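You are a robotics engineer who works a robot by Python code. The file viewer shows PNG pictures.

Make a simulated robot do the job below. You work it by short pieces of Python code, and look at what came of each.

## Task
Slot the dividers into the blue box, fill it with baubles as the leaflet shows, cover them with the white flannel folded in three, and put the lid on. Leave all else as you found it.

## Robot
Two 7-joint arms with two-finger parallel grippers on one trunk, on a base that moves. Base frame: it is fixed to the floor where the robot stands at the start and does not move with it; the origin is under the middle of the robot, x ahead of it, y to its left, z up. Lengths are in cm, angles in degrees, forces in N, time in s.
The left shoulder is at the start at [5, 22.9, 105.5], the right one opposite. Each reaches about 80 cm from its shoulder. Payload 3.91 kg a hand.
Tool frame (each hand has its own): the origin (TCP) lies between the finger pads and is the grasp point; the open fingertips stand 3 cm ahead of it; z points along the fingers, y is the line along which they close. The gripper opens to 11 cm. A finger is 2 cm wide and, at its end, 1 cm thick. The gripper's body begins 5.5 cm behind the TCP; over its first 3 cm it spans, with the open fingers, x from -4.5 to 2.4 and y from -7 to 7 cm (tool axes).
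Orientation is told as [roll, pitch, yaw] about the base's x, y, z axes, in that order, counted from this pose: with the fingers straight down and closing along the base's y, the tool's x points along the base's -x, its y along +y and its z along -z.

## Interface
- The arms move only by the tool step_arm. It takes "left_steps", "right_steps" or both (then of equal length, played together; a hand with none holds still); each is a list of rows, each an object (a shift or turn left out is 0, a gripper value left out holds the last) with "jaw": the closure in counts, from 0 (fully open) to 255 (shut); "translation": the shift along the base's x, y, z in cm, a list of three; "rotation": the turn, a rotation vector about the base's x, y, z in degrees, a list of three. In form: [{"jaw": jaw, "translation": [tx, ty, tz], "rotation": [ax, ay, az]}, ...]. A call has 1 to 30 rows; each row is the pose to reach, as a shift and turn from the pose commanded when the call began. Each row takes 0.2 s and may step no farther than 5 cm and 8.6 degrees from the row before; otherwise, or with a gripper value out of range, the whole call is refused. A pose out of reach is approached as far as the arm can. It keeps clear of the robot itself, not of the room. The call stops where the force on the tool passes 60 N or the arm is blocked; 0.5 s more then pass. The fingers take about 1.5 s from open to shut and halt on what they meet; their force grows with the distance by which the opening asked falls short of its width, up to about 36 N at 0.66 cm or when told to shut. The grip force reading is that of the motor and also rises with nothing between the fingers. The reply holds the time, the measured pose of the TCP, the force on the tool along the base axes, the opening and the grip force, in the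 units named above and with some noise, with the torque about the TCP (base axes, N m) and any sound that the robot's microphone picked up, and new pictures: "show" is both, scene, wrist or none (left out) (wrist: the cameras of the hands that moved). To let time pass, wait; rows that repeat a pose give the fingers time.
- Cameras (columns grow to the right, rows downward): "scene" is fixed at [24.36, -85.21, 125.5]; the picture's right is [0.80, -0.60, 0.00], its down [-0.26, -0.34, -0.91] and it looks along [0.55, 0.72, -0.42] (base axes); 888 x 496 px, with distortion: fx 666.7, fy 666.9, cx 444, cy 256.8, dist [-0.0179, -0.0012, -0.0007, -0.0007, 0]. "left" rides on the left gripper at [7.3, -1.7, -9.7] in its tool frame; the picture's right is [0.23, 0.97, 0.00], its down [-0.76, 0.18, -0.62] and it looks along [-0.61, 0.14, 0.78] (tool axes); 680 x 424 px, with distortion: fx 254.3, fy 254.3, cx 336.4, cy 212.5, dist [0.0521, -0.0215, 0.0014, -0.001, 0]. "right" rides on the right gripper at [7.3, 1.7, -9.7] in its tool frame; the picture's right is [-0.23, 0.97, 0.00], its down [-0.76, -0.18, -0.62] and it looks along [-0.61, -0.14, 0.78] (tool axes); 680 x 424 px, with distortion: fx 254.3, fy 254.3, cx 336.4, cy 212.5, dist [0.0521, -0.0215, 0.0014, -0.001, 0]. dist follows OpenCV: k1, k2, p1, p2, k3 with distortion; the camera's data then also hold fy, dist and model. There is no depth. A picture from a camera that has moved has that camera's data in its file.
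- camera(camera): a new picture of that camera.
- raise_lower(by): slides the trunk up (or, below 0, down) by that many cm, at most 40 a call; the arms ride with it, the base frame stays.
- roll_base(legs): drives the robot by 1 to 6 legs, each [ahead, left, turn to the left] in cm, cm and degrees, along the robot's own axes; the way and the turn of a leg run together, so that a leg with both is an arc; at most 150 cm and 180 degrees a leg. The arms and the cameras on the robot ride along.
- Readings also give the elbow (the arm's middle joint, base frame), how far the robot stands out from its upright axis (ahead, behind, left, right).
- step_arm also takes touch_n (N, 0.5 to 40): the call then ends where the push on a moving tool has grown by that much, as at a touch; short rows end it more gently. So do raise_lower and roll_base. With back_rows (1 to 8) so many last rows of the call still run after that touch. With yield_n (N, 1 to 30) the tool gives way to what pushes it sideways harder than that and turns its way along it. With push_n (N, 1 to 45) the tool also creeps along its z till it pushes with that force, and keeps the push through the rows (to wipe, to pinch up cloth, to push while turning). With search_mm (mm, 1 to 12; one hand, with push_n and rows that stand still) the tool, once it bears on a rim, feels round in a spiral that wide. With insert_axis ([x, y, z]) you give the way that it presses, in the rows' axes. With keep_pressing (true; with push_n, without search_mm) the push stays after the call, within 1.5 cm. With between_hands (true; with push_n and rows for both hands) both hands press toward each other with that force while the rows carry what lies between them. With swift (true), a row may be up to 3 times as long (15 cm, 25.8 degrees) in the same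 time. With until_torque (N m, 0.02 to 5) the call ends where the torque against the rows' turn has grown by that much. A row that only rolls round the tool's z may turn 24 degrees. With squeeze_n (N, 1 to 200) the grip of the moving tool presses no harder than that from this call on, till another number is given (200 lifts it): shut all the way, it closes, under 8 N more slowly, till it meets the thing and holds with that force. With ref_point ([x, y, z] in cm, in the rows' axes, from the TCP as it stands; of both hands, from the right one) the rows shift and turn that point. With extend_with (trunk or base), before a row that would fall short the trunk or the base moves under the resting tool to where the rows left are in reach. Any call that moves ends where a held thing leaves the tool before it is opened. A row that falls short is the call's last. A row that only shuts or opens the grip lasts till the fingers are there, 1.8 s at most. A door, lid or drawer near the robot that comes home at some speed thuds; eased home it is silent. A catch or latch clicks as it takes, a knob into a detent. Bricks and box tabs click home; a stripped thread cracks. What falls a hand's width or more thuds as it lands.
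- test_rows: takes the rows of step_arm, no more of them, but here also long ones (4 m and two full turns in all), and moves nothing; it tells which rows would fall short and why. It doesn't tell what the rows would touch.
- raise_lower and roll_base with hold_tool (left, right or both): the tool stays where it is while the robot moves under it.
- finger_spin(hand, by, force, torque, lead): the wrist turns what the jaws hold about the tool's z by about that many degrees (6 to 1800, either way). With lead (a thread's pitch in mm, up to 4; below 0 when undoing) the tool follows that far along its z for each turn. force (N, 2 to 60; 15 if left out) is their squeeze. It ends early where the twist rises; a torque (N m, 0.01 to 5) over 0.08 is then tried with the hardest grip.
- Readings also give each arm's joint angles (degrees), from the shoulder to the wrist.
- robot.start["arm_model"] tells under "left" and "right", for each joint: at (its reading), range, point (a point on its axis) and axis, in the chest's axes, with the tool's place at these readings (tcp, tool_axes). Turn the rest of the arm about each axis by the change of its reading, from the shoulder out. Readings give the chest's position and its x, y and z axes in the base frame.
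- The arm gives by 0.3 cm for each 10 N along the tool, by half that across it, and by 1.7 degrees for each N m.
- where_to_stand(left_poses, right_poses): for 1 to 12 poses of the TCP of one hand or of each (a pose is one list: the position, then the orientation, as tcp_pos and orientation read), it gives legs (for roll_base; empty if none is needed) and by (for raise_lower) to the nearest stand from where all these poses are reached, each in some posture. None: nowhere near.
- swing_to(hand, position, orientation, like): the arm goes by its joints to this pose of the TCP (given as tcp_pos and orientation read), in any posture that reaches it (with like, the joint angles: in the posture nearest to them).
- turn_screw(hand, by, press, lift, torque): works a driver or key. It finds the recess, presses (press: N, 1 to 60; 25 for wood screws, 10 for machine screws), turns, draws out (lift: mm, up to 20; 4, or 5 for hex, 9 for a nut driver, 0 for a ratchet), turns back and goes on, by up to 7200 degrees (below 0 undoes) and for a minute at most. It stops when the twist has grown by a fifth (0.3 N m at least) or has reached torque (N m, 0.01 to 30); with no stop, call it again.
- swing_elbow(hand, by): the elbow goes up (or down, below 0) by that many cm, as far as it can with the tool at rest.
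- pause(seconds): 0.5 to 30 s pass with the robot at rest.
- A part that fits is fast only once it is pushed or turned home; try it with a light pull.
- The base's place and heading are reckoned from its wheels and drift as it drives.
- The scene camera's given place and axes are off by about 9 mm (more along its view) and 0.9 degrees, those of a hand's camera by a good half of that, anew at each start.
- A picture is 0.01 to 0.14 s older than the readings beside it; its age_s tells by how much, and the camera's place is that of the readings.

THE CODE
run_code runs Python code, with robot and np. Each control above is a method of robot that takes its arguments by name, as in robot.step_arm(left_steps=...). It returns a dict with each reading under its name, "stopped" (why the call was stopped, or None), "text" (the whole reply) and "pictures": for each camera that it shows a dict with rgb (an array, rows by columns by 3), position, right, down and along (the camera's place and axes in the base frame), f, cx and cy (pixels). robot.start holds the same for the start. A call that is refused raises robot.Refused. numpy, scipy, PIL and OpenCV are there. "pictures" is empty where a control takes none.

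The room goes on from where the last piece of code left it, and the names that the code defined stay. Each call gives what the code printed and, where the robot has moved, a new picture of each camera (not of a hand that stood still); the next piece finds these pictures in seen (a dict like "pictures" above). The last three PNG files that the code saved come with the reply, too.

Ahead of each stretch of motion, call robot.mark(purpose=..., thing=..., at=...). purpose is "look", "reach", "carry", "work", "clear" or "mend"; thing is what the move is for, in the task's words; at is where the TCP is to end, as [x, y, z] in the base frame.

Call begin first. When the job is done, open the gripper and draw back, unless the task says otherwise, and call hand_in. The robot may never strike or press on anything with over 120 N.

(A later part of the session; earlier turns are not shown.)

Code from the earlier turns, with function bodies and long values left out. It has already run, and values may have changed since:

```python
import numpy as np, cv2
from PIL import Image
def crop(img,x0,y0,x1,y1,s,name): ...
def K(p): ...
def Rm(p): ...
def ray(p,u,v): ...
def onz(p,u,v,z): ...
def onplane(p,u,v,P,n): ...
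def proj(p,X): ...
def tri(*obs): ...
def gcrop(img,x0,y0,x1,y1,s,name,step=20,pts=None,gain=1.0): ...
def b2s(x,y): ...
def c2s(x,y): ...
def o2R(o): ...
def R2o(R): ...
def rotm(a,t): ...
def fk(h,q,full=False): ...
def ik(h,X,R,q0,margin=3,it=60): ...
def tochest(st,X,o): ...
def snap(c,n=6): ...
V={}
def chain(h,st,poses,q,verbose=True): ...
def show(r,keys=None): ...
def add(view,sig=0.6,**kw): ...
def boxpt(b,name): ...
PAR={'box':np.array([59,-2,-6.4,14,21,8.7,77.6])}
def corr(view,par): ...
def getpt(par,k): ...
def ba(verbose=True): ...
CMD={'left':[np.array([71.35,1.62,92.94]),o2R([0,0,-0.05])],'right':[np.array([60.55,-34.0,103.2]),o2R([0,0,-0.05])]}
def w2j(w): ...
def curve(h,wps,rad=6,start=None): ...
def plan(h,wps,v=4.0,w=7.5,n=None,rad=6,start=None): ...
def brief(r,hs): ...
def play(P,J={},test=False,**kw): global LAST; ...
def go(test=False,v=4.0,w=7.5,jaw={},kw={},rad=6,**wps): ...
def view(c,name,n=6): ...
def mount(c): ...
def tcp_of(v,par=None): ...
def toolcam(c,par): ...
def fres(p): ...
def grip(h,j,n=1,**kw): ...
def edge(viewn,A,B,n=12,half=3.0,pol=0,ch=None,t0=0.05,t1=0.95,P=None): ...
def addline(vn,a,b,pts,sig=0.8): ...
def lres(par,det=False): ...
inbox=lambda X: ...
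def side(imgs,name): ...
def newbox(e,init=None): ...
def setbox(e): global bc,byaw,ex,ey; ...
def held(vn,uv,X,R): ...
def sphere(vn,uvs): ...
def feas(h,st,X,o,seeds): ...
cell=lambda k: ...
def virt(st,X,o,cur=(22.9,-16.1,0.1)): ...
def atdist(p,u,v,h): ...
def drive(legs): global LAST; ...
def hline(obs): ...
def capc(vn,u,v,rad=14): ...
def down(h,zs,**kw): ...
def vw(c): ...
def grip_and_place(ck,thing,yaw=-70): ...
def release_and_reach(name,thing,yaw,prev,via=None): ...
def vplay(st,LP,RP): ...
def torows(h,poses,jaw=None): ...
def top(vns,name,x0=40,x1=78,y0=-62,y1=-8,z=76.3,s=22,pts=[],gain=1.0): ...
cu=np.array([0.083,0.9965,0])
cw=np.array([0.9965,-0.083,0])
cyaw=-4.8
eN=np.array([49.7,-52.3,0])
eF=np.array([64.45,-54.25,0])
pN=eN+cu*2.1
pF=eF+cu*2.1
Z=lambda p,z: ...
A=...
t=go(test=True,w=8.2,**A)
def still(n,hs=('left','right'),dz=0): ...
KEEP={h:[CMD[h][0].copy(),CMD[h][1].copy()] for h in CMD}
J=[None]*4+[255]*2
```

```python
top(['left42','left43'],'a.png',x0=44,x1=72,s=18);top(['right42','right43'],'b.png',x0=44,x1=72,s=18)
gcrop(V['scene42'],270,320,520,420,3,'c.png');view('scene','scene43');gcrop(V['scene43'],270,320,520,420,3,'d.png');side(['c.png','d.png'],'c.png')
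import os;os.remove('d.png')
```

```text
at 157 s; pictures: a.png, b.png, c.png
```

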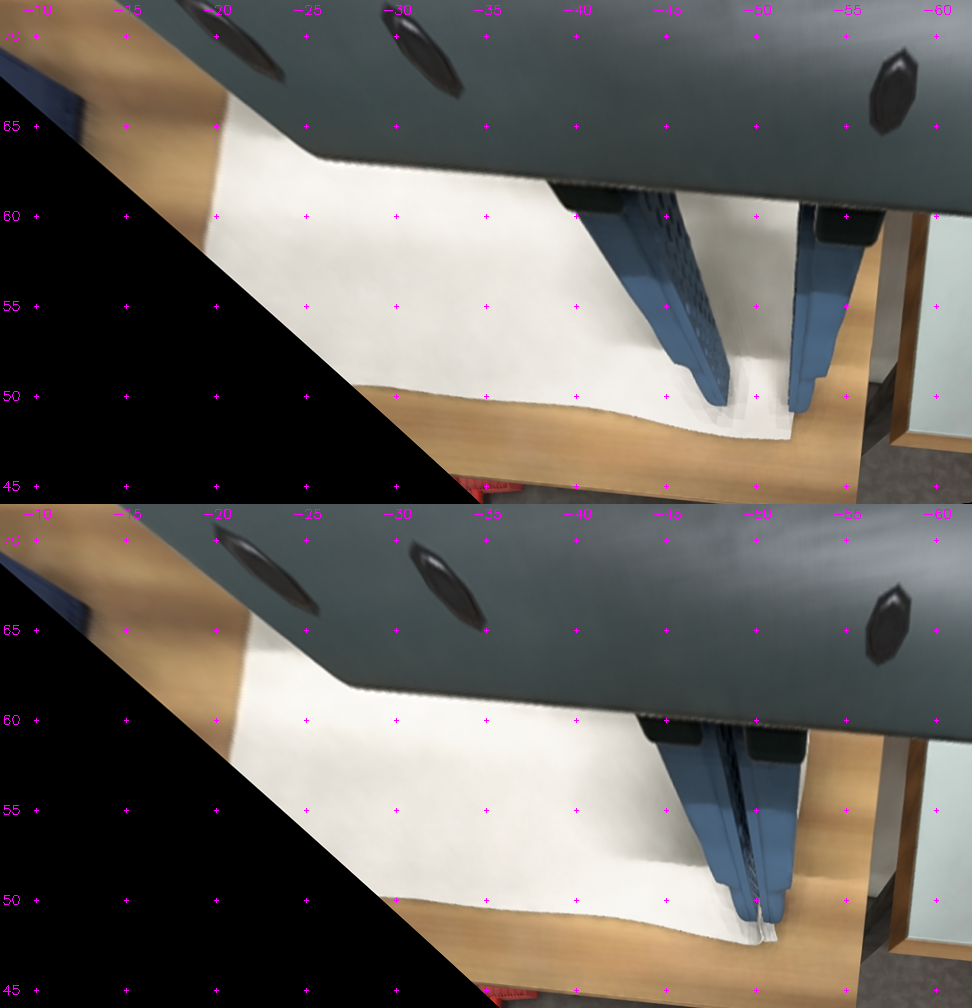

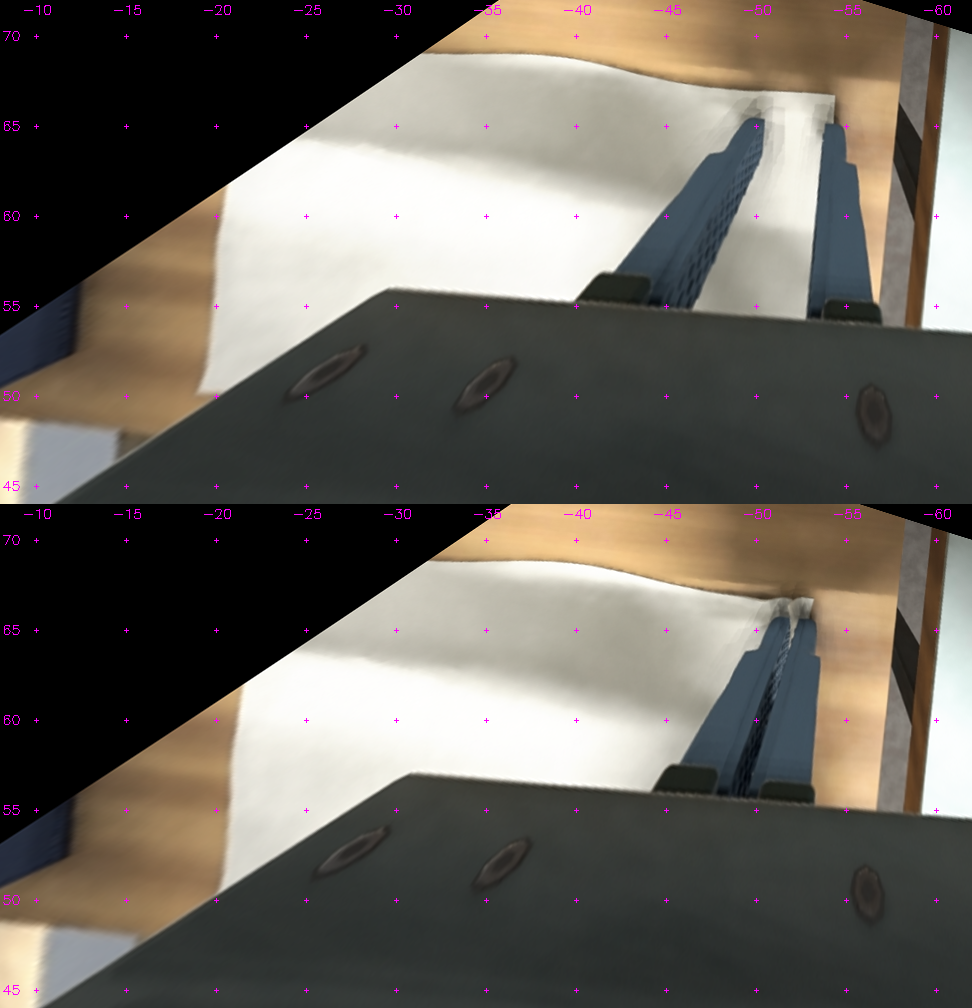

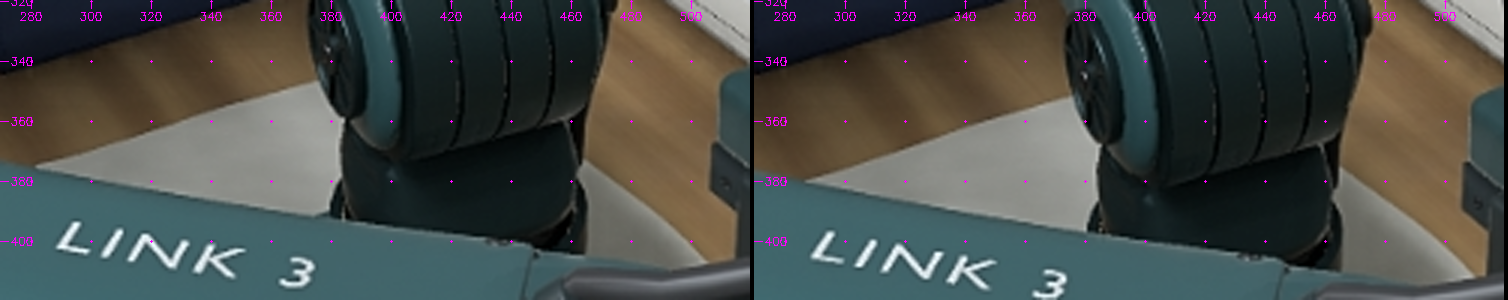

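```python
for h in CMD: CMD[h]=[np.array([KEEP[h][0][0],KEEP[h][0][1],79.05]),KEEP[h][1].copy()]
def foldpath(h,dirv,R_,H,tilt,n=16,endphi=168,lat=0.0):
    X0,R0_=CMD[h];tip0=X0+3*R0_[:,2];ax=np.cross([0,0,1.],dirv);out=[]
    for i in range(1,n+1):
        t=i/n;t=0.5*t+0.5*(3*t*t-2*t**3);ph=np.radians(endphi)*t
        tip=tip0+dirv*R_*(1-np.cos(ph))+np.array([0,0,H*np.sin(ph)])+cw*lat*t
        Rn=rotm(ax,np.radians(tilt*t))@R0_;out.append((tip-3*Rn[:,2],Rn))
    return out
P={h:foldpath(h,cu,7.75,6.0,40) for h in('left','right')}
print(P['left'][-1][0],P['left'][-1][1][:,2],P['right'][-1][0])
t=play(P,test=True)
if 'every row' in t['text']:
    robot.mark(purpose='work',thing='white flannel',at=[float(a) for a in P['right'][-1][0]])
    r=play({h:P[h][:5] for h in P})
    view('right','right44');view('left','left44')
    gcrop(V['left44'],200,60,560,290,3,'a.png',step=20);gcrop(V['right44'],120,60,480,290,3,'b.png',step=20)
```

```text
[ 51.30680546 -33.0086549   79.59560347] [-0.05335401 -0.64056948 -0.76604444] [ 66.05680546 -34.9586549   79.59560347]
every row is in reach
t 158.8 stopped: None
  left [49.97, -47.39, 83.18] [-10.8, 0.2, -4.8] F [-0.1, -0.2, -0.5] T [0.01, 0.01, 0.02] w 0.21 g 36.1 q [84.9, -7.6, -91.8, 92.3, 82.9, -78.5, 102.0] el [57.04, -14.82, 102.72]
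  right [64.97, -49.26, 83.07] [10.8, -0.1, 175.3] F [-0.3, -0.6, -0.8] T [0.02, -0.01, 0.0] w 0.26 g 5.5 q [90.1, 34.3, -96.6, 97.3, -95.9, 93.0, 61.2] el [47.17, -69.18, 104.82]
  > left joints allow a turn about the tool's z of: [270.0, -70.0]
  > right joints allow a turn about the tool's z of: [110.0, -230.0]
at 159 s; pictures: scene, right, left, a.png, b.png
```

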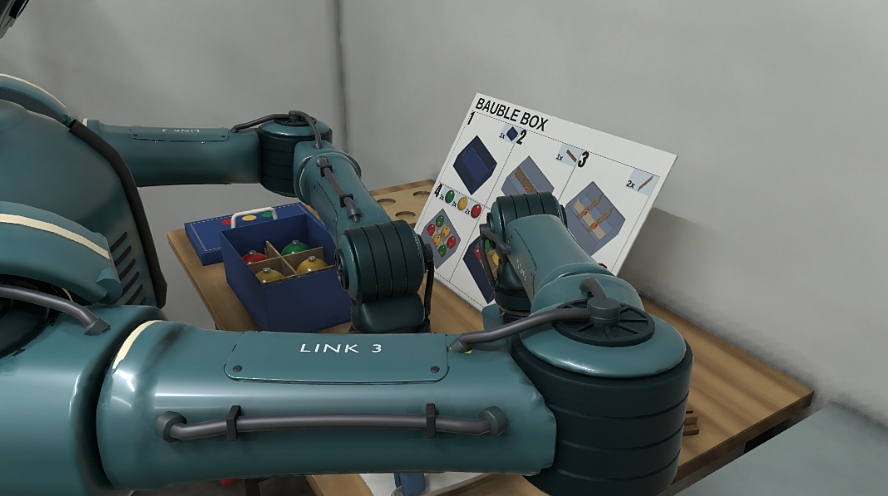

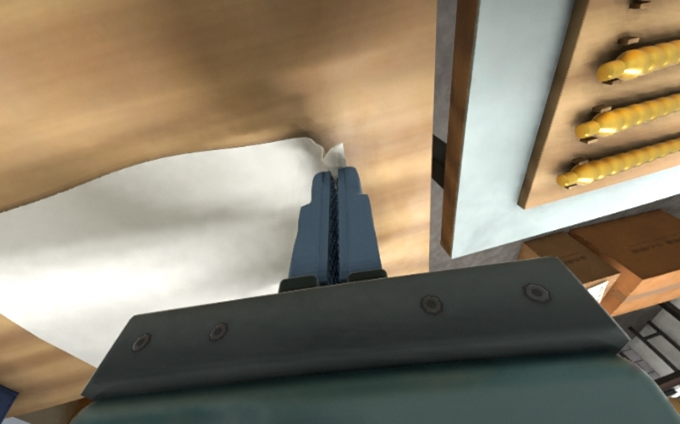

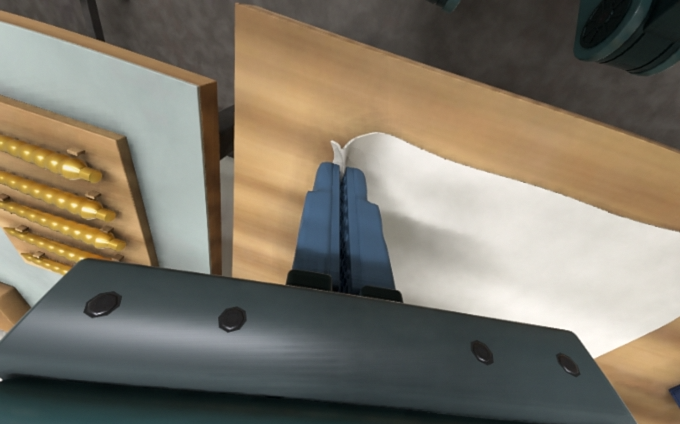

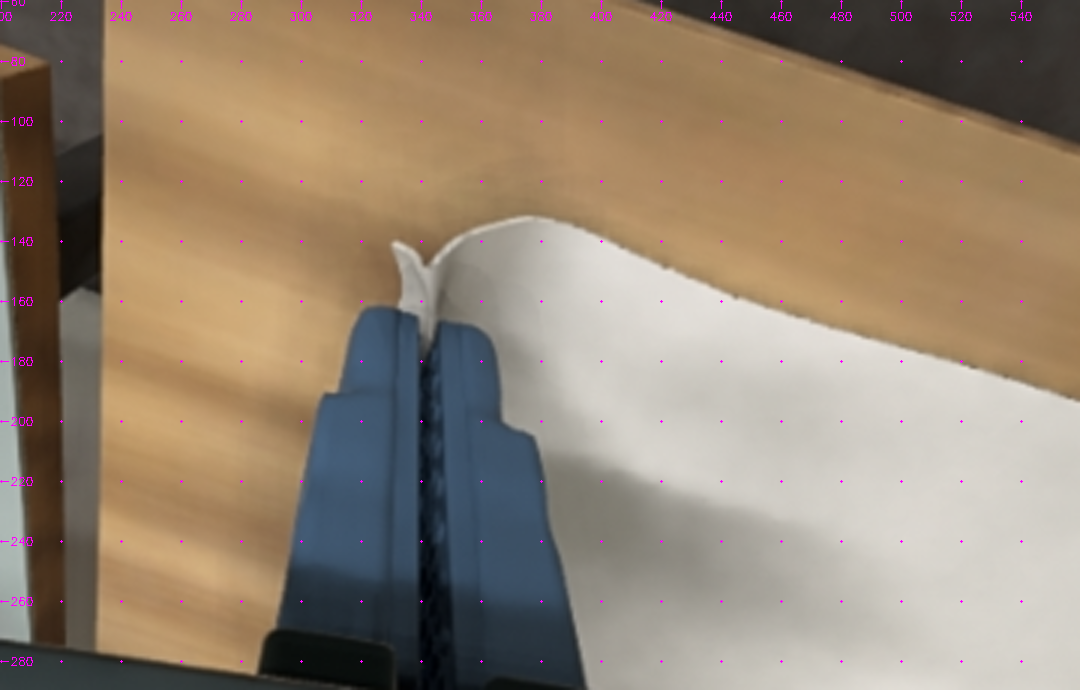

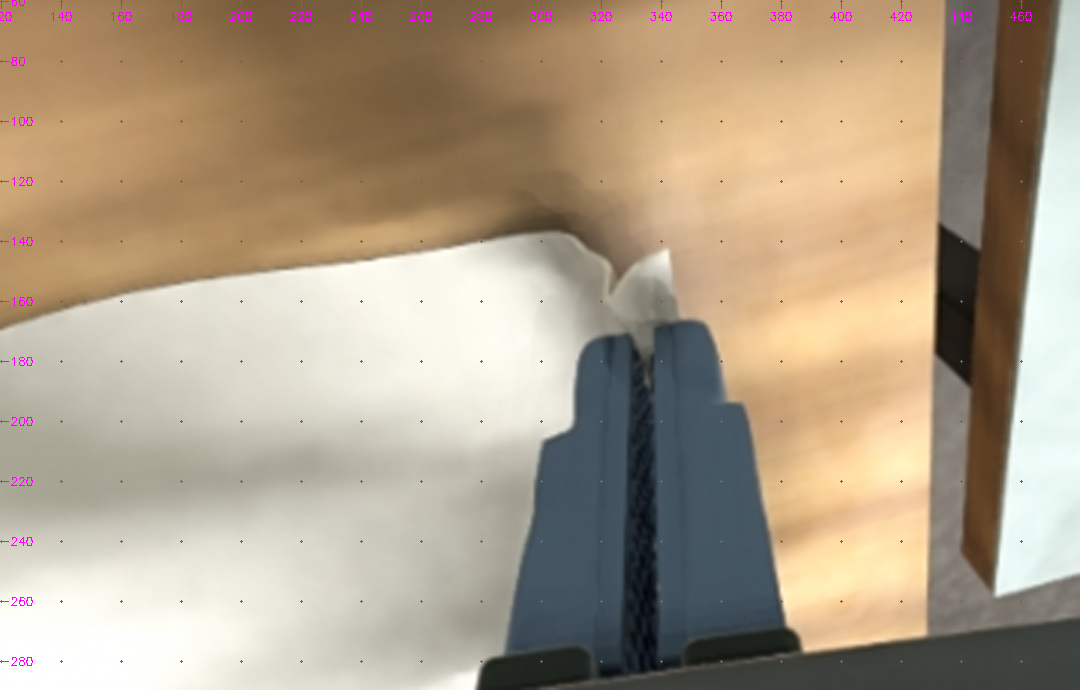

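```python
r=play({h:P[h][5:] for h in P})
view('right','right45');view('left','left45');view('scene','scene45')
gcrop(V['left45'],100,40,560,290,3,'a.png',step=20);gcrop(V['right45'],120,40,580,290,3,'b.png',step=20)
top(['left45','right45'],'c.png',x0=44,x1=72,s=18,z=76.4)
```

```text
t 161.5 stopped: None
  left [51.11, -33.12, 79.36] [-39.9, 0.0, -4.9] F [0.5, -0.8, -0.2] T [0.01, 0.0, 0.02] w 0.21 g 35.8 q [68.6, 37.0, -91.8, 125.8, 66.6, -48.2, 91.5] el [53.73, 8.53, 95.62]
  right [66.09, -35.05, 79.41] [39.8, 0.1, 175.4] F [-1.0, 0.5, -0.2] T [0.02, -0.04, 0.0] w 0.26 g 5.7 q [92.3, -10.4, -117.3, 63.9, -88.9, 104.0, 69.9] el [53.33, -46.94, 105.48]
  > left joints allow a turn about the tool's z of: [360.0, -120.0]
  > right joints allow a turn about the tool's z of: [100.0, -240.0]
at 161 s; pictures: scene, right, left, a.png, b.png, c.png
```

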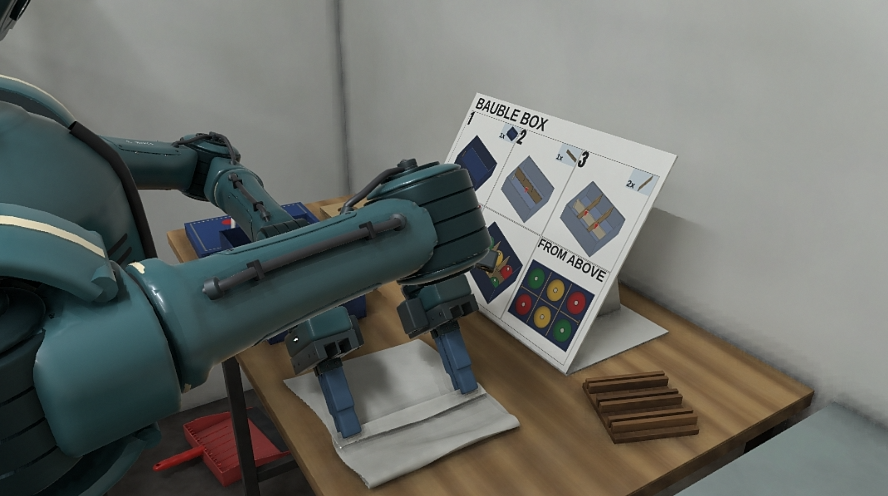

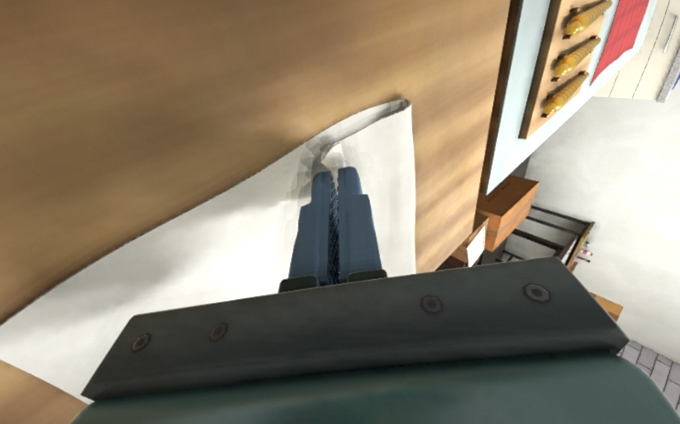

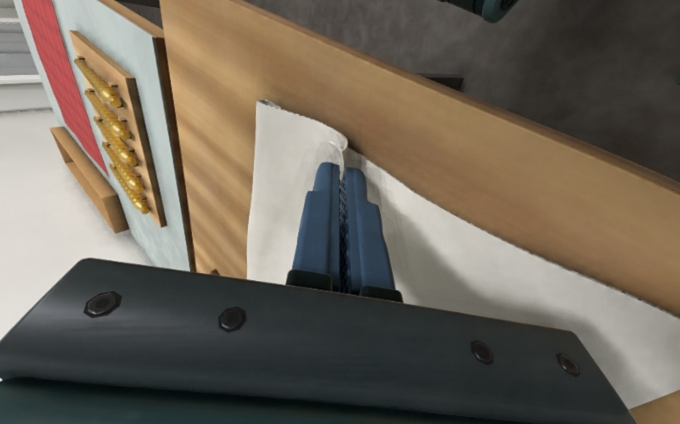

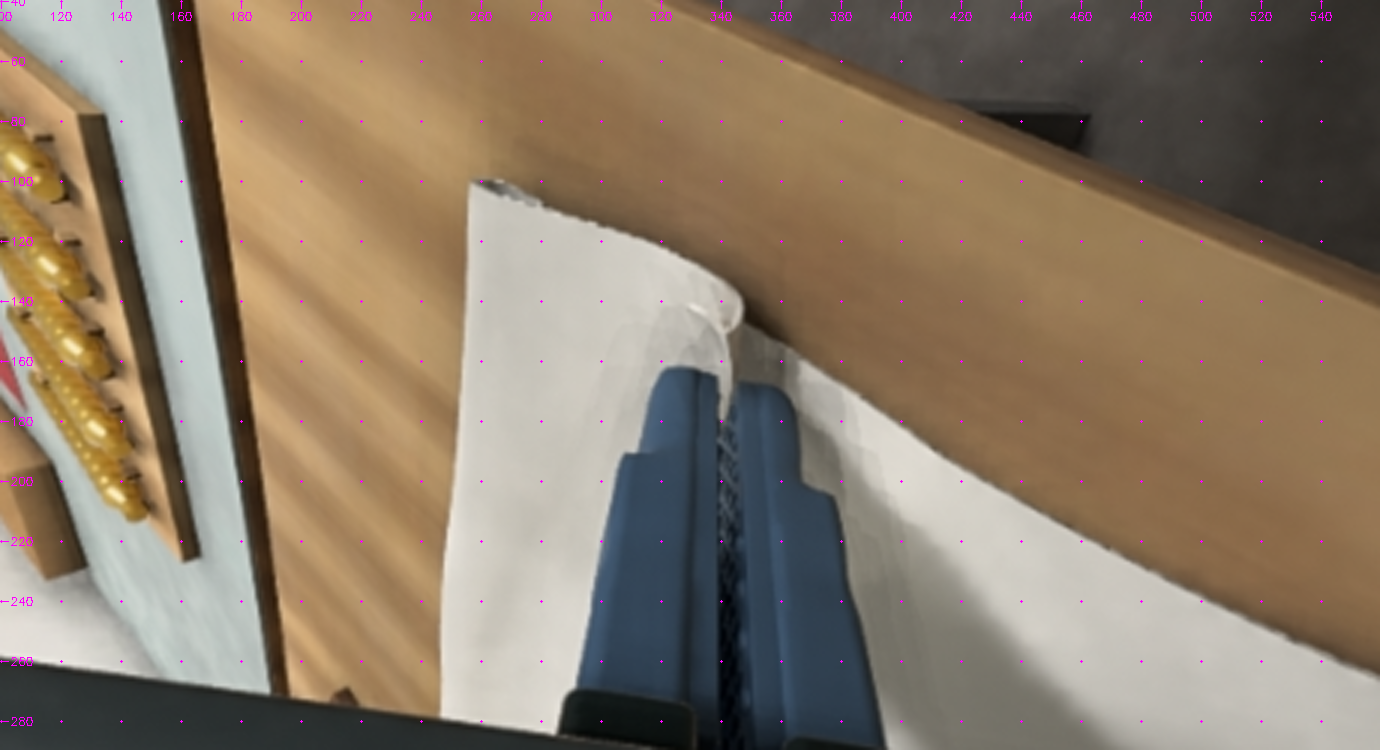

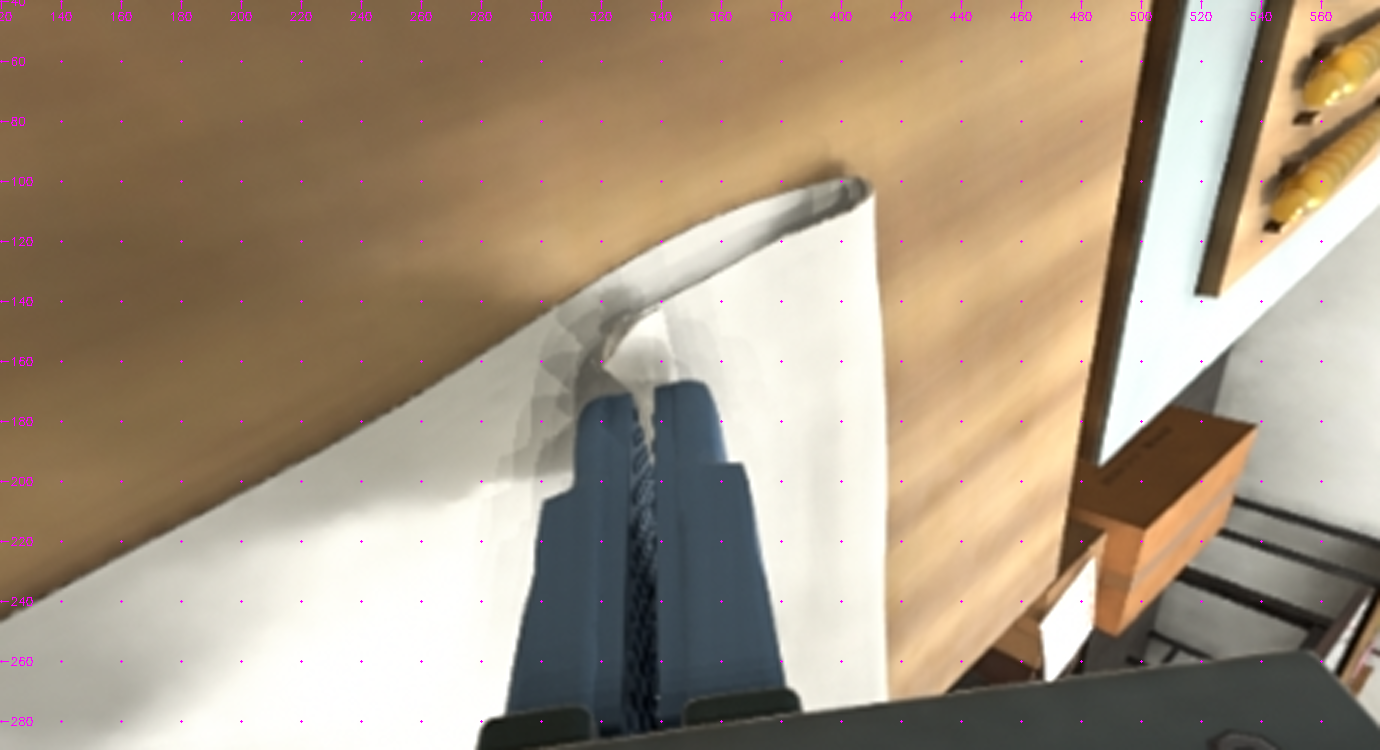

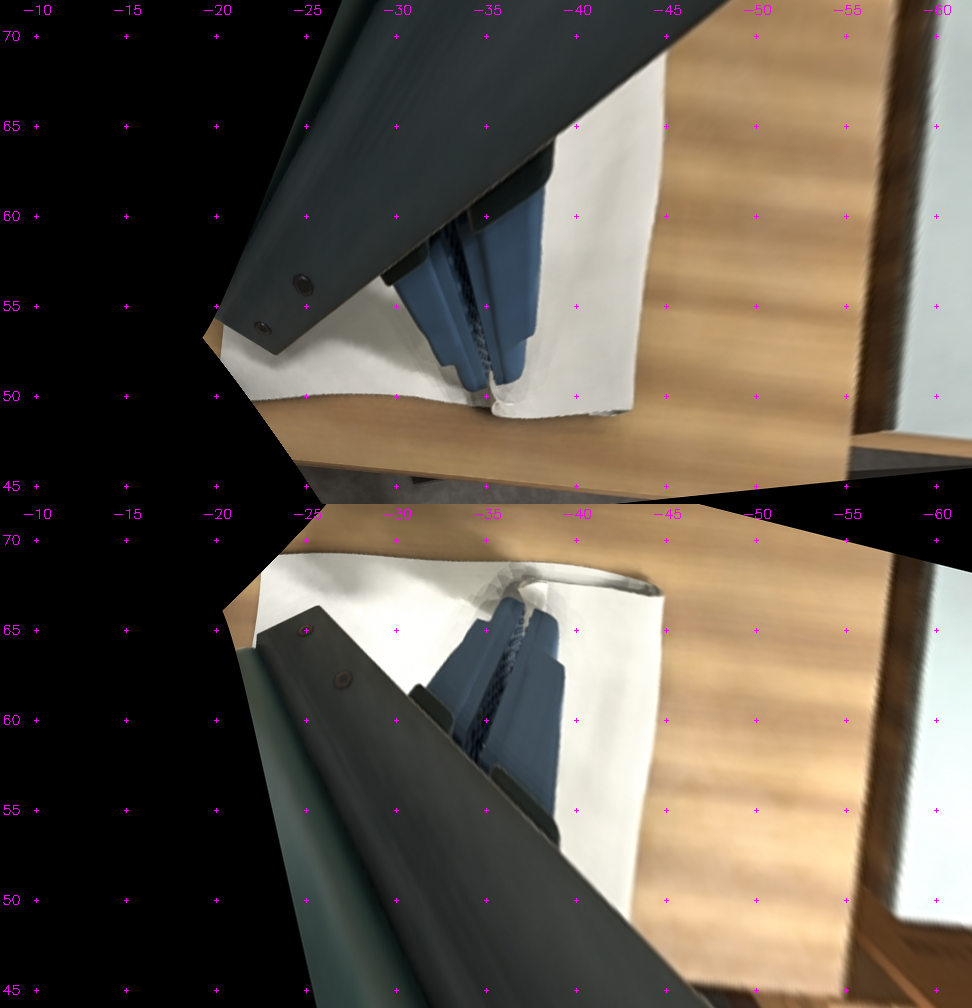

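```python
gcrop(V['scene45'],300,340,540,496,5,'c.png',step=20,gain=0.7)
d=cu*1.0+cw*0.6
P={h:[(CMD[h][0]+d*0.5+[0,0,0.2],CMD[h][1]),(CMD[h][0]+d+[0,0,0.4],CMD[h][1]),(CMD[h][0]+d+[0,0,0.4],CMD[h][1]),(CMD[h][0]+d+[0,0,0.4],CMD[h][1])] for h in('left','right')}
J=[None,None,None,w2j(2.0)]
r=play(P,{'left':J,'right':J})
view('right','right46');view('left','left46');view('scene','scene46')
gcrop(V['left46'],240,80,460,260,4,'a.png',step=20,gain=0.7);gcrop(V['right46'],220,80,440,260,4,'b.png',step=20,gain=0.7);side(['a.png','b.png'],'a.png')
gcrop(V['scene46'],300,340,540,496,5,'b.png',step=20,gain=0.7)
```

```text
t 162.5 stopped: None
  left [51.92, -32.29, 79.73] [-39.8, 0.1, -4.9] F [-0.2, 0.4, 0.7] T [0.0, -0.02, -0.02] w 1.98 g 0.1 q [69.3, 38.9, -91.3, 125.9, 69.3, -48.0, 89.1] el [53.22, 9.87, 96.4]
  right [66.81, -34.05, 79.84] [40.0, 0.1, 175.3] F [0.7, 0.3, 0.5] T [0.01, -0.02, 0.02] w 1.96 g 0.1 q [91.9, -12.6, -117.1, 59.8, -88.9, 104.6, 67.8] el [53.02, -45.54, 105.49]
  > left joints allow a turn about the tool's z of: [360.0, -90.0]
  > right joints allow a turn about the tool's z of: [100.0, -240.0]
at 163 s; pictures: scene, right, left, c.png, a.png, b.png
```

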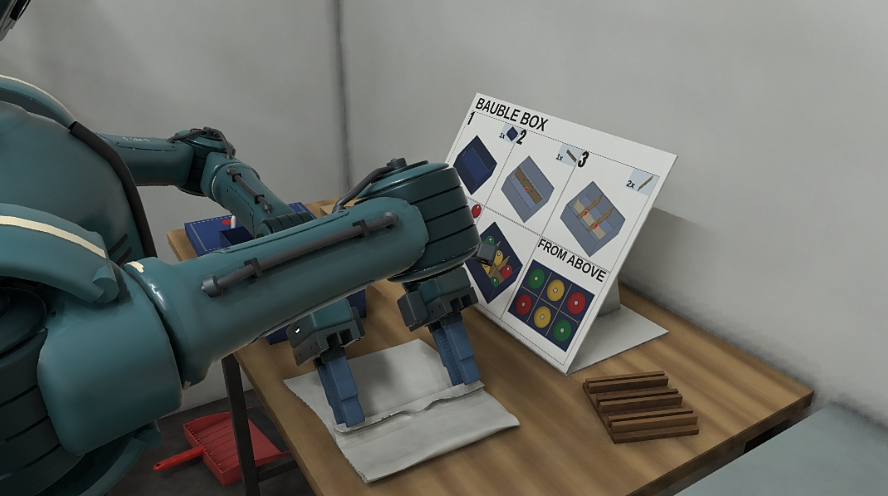

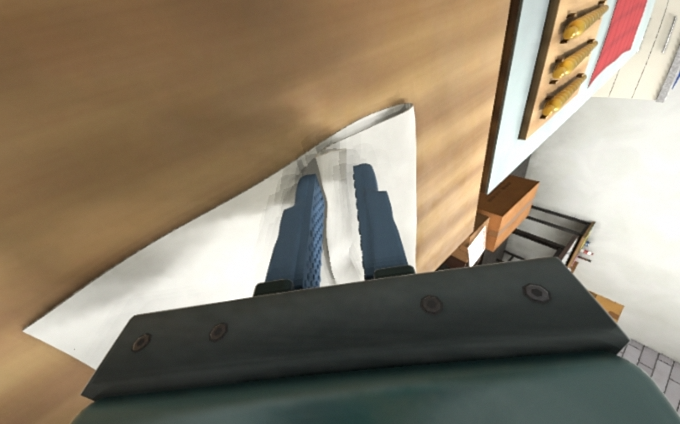

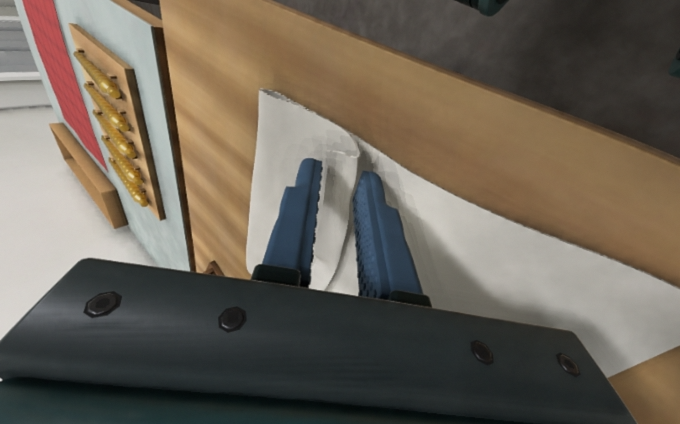

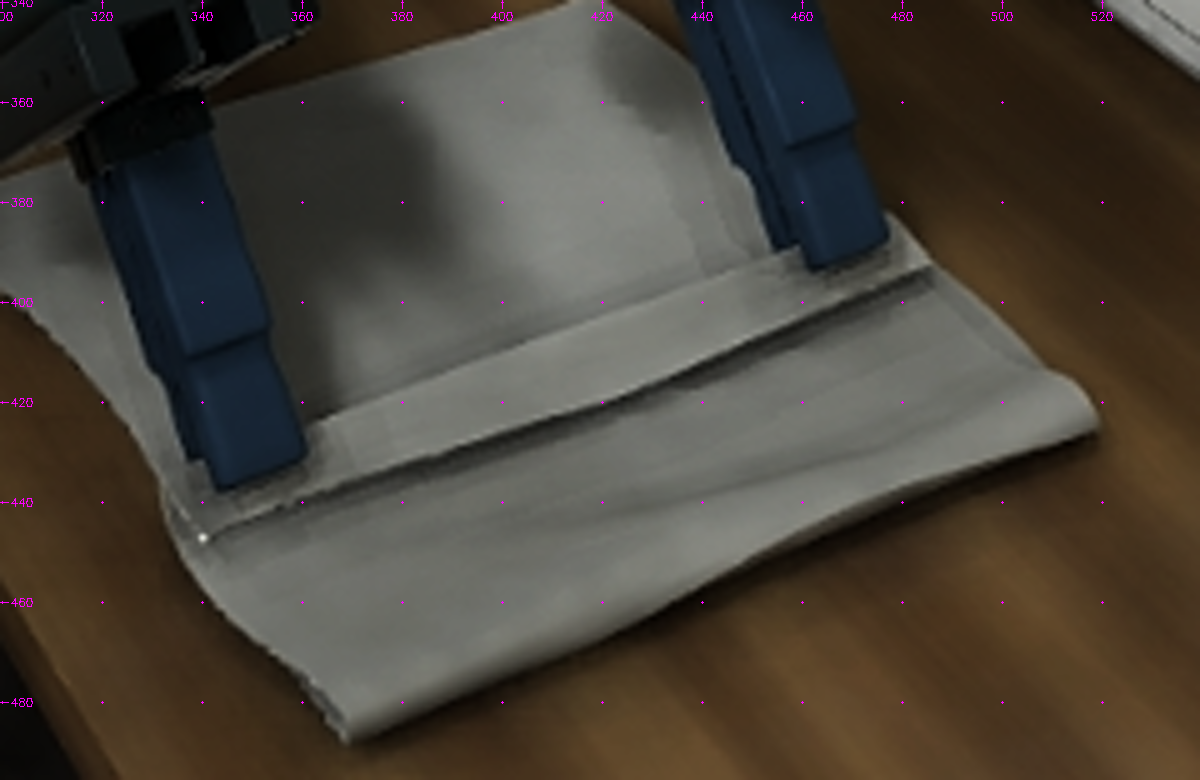

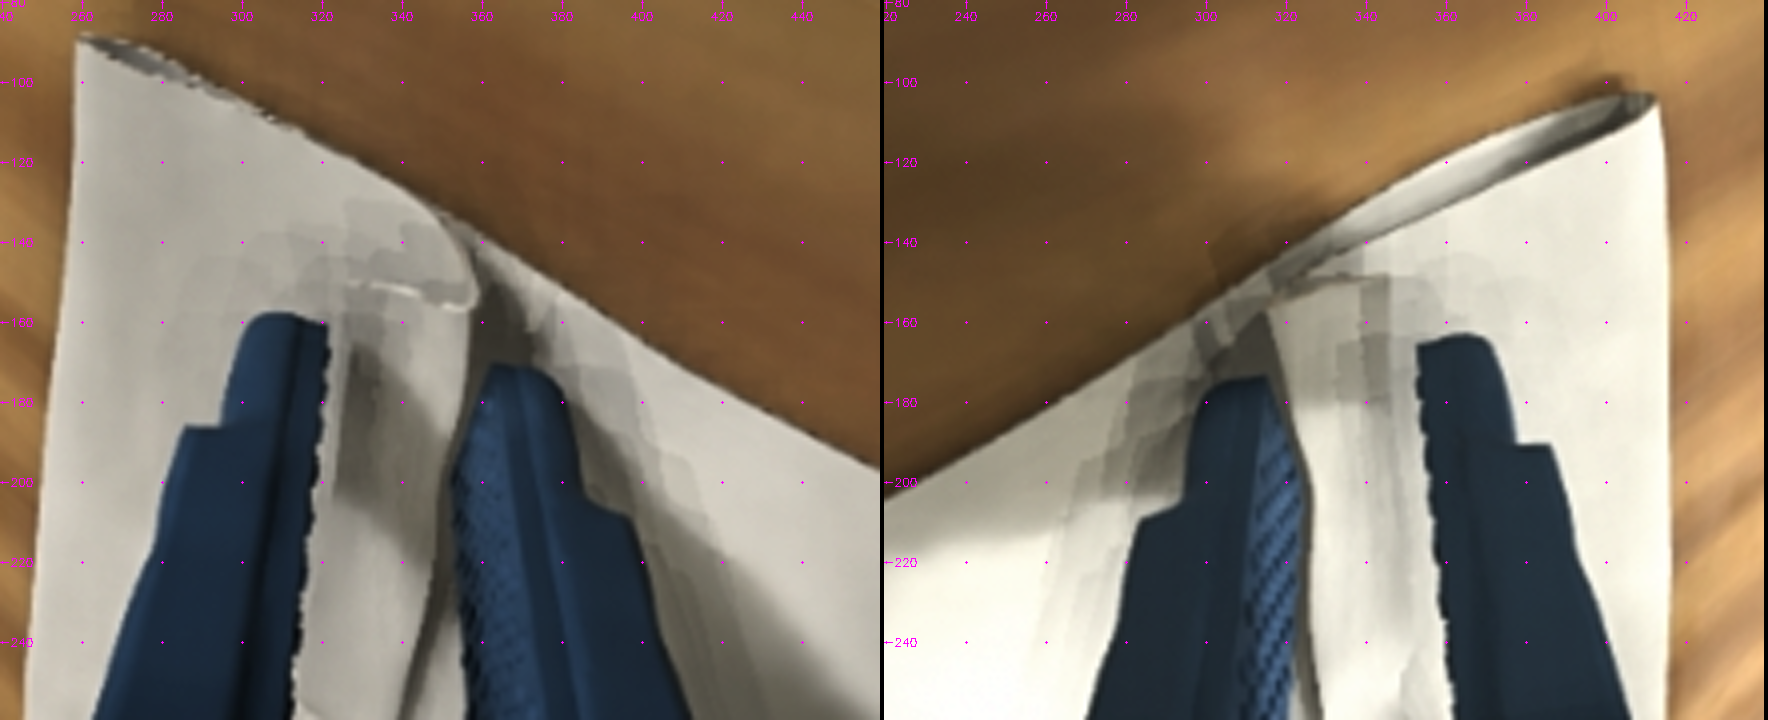

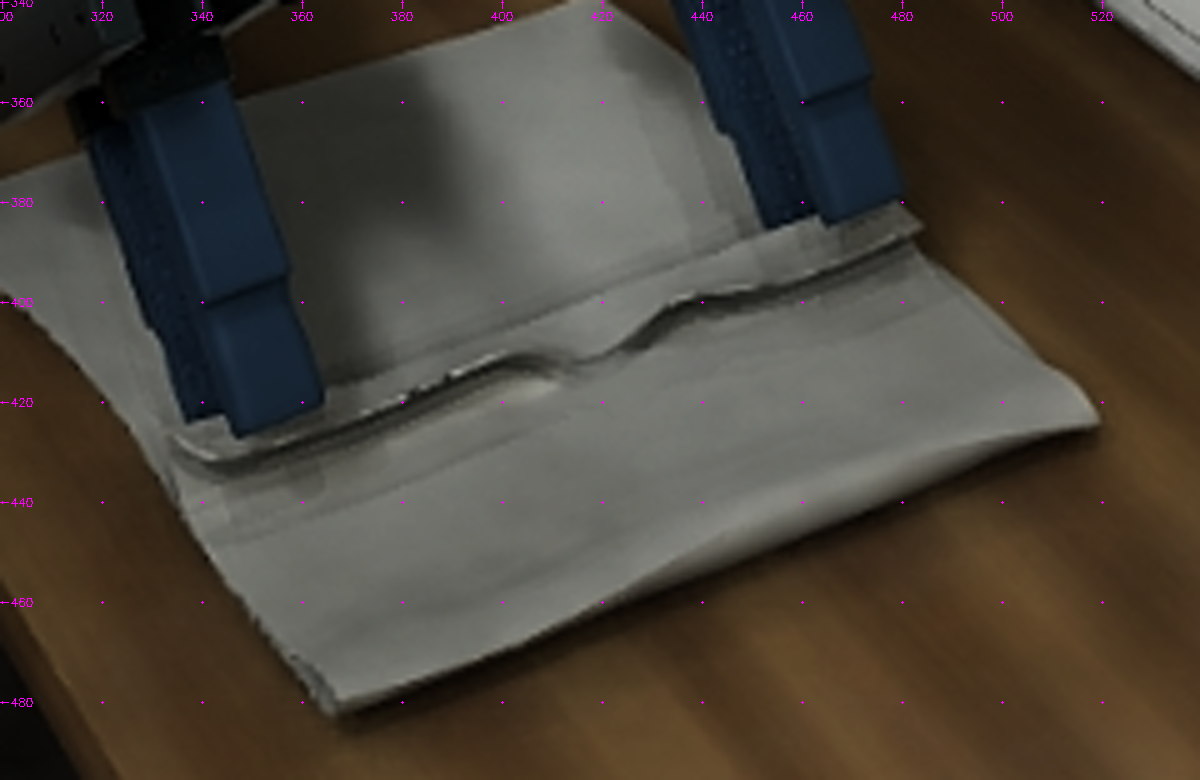

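```python
view('right','right47');view('left','left47');view('scene','scene47')
gcrop(V['left47'],290,120,400,230,8,'a.png',step=10,gain=0.5);gcrop(V['right47'],280,120,390,230,8,'b.png',step=10,gain=0.4);side(['a.png','b.png'],'a.png')
gcrop(V['scene47'],320,365,500,460,8,'b.png',step=10,gain=1.0)
top(['left47','right47'],'c.png',x0=44,x1=72,s=18,z=76.5,gain=0.6)
```

```text
at 163 s; pictures: a.png, b.png, c.png
```

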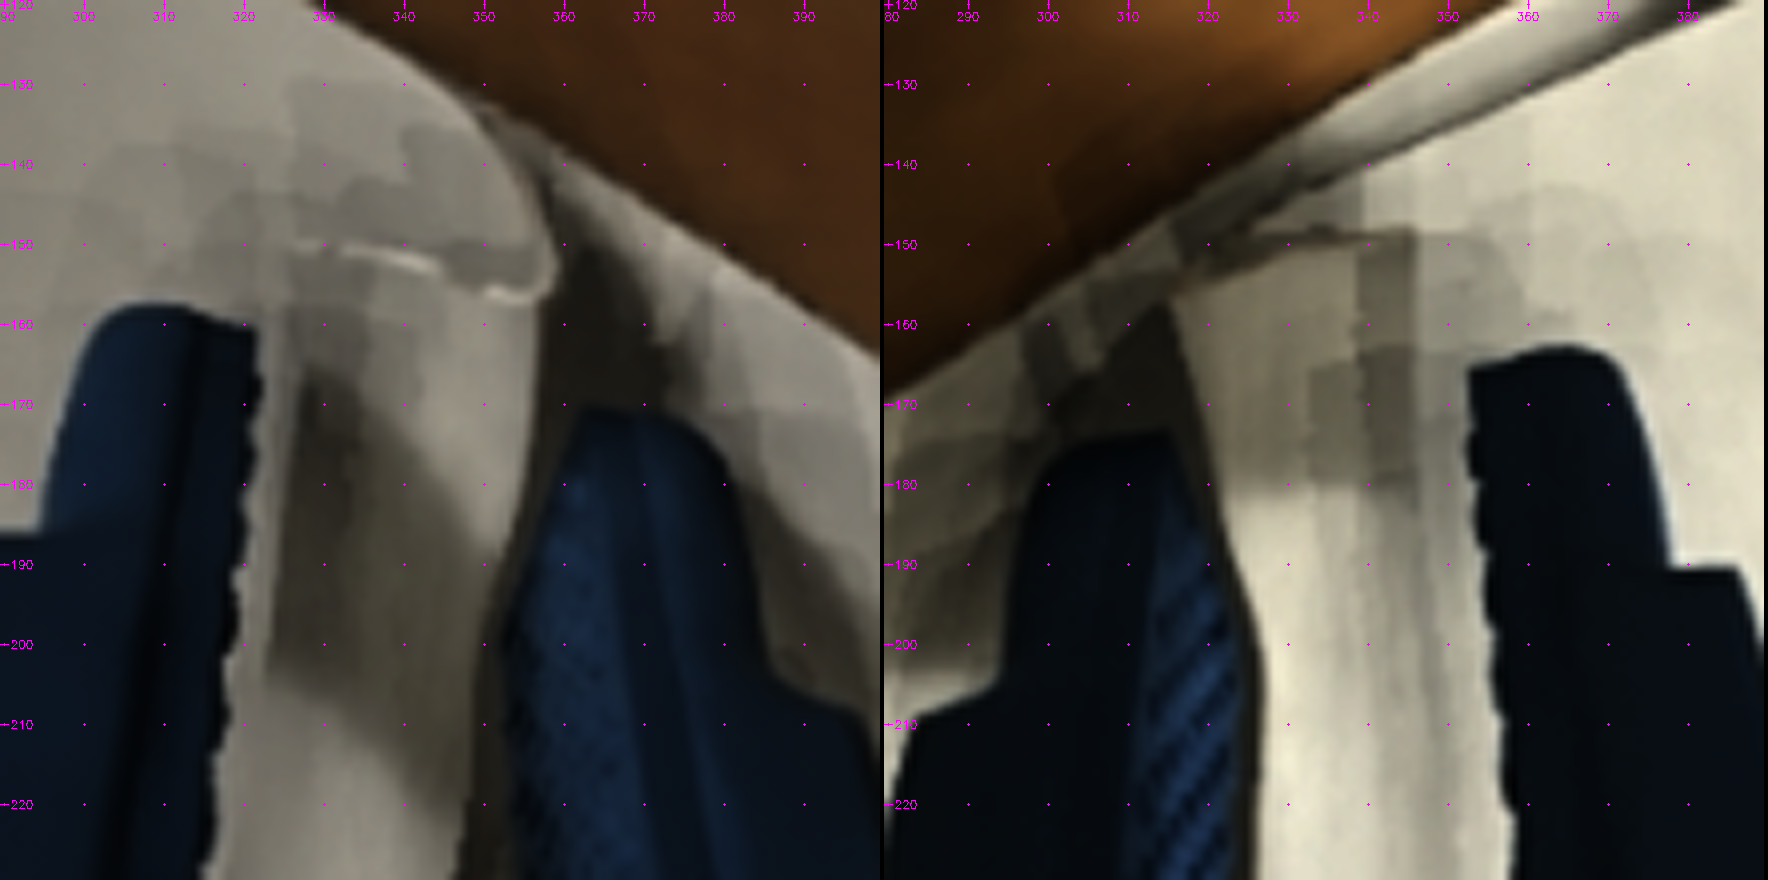

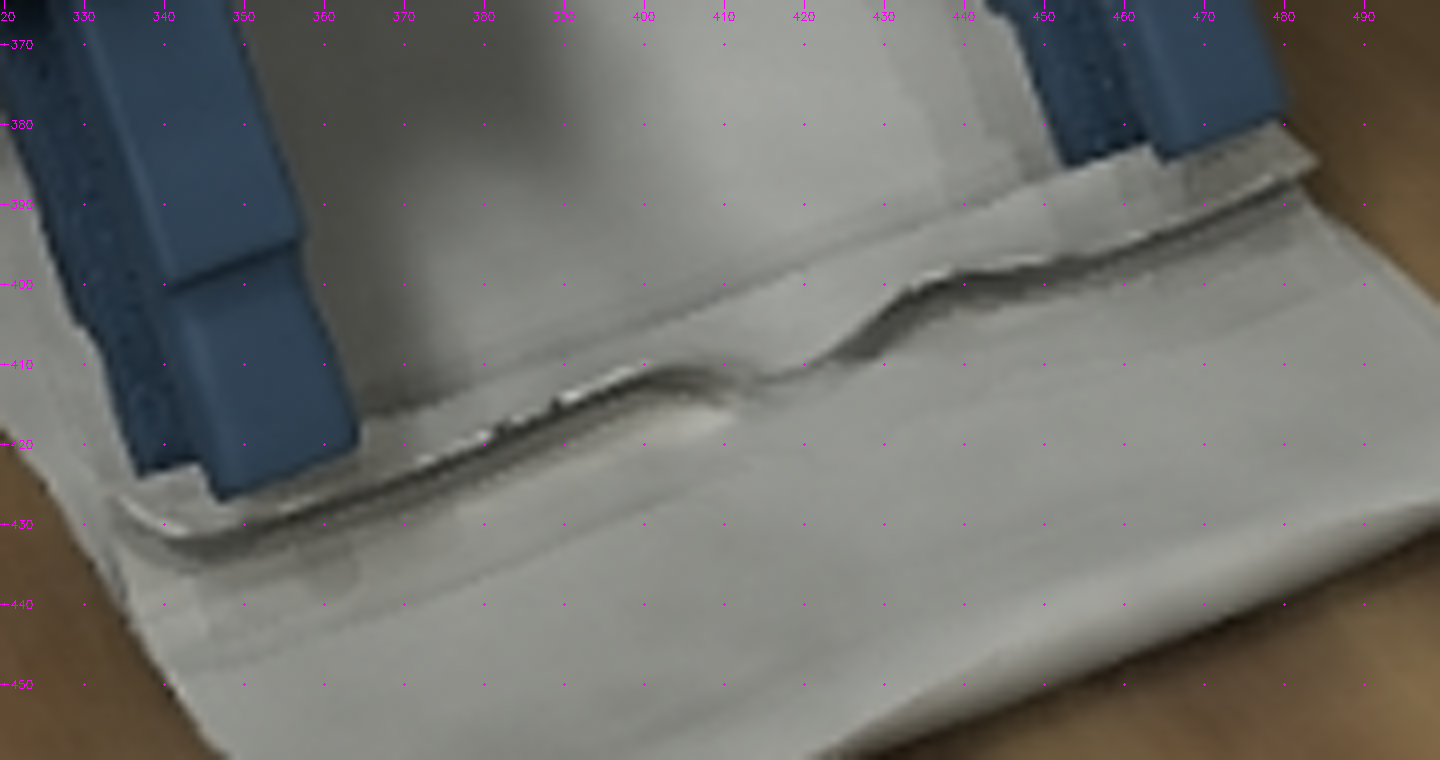

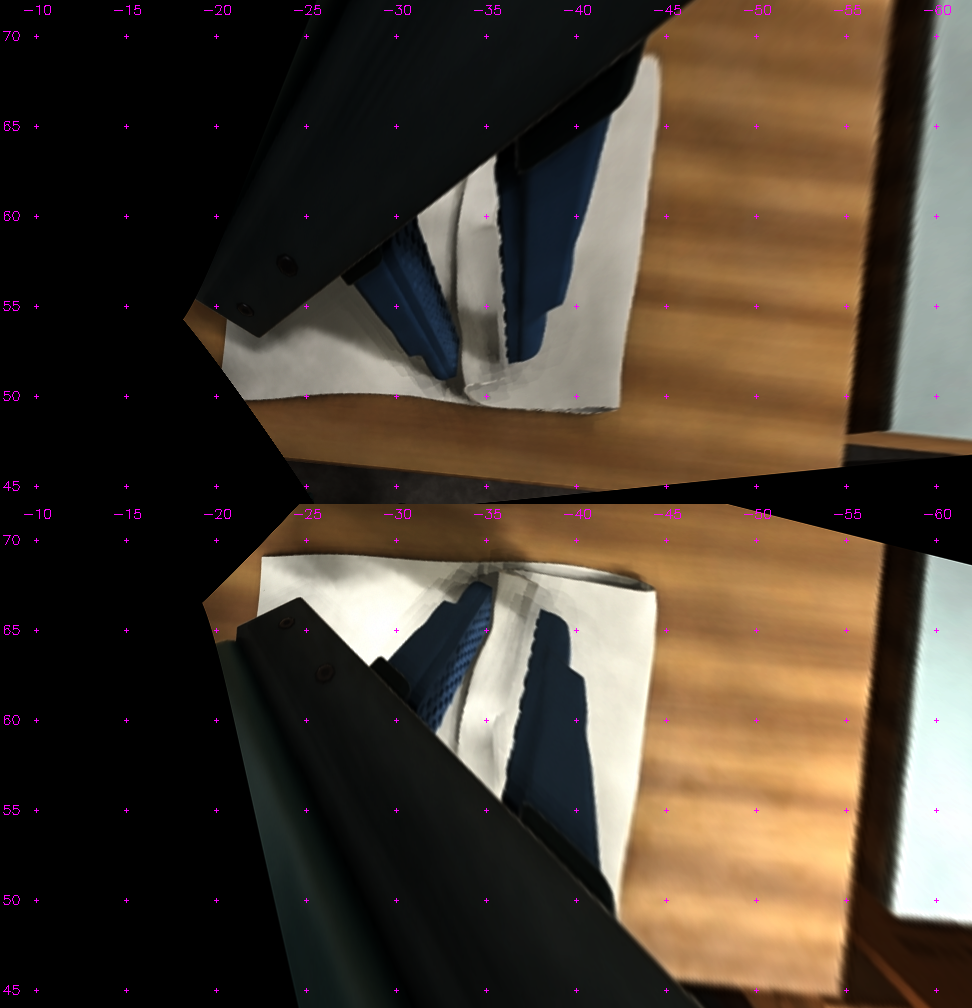

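```python
for nm,o in {'near apex':(('left47',357,156),('scene47',334,427)),'near hem':(('left47',326,150),('scene47',343,431.5)),'far apex':(('right47',315,157),('scene47',479,380)),'far hem':(('right47',346,148.5),('scene47',484,384.5))}.items():
    print(nm,tri(*[(corr(a,PAR),u,v) for a,u,v in o]))
r=robot.pause(seconds=0.7);LAST=r
view('right','right48');view('left','left48');view('scene','scene48')
gcrop(V['left48'],290,120,400,230,8,'a.png',step=10,gain=0.5);gcrop(V['right48'],280,120,390,230,8,'b.png',step=10,gain=0.4);side(['a.png','b.png'],'a.png')
gcrop(V['scene48'],320,365,500,460,8,'b.png',step=10,gain=1.0)
```

```text
near apex (array([ 49.91051758, -33.18904375,  77.65905258]), [0.03, 0.03])
near hem (array([ 50.1529423 , -34.8302962 ,  78.04014949]), [0.06, 0.06])
far apex (array([ 68.61066872, -35.52073218,  77.04787213]), [0.11, 0.11])
far hem (array([ 68.13916122, -37.18400171,  77.54300448]), [0.01, 0.01])
at 163 s; pictures: scene, a.png, b.png
```

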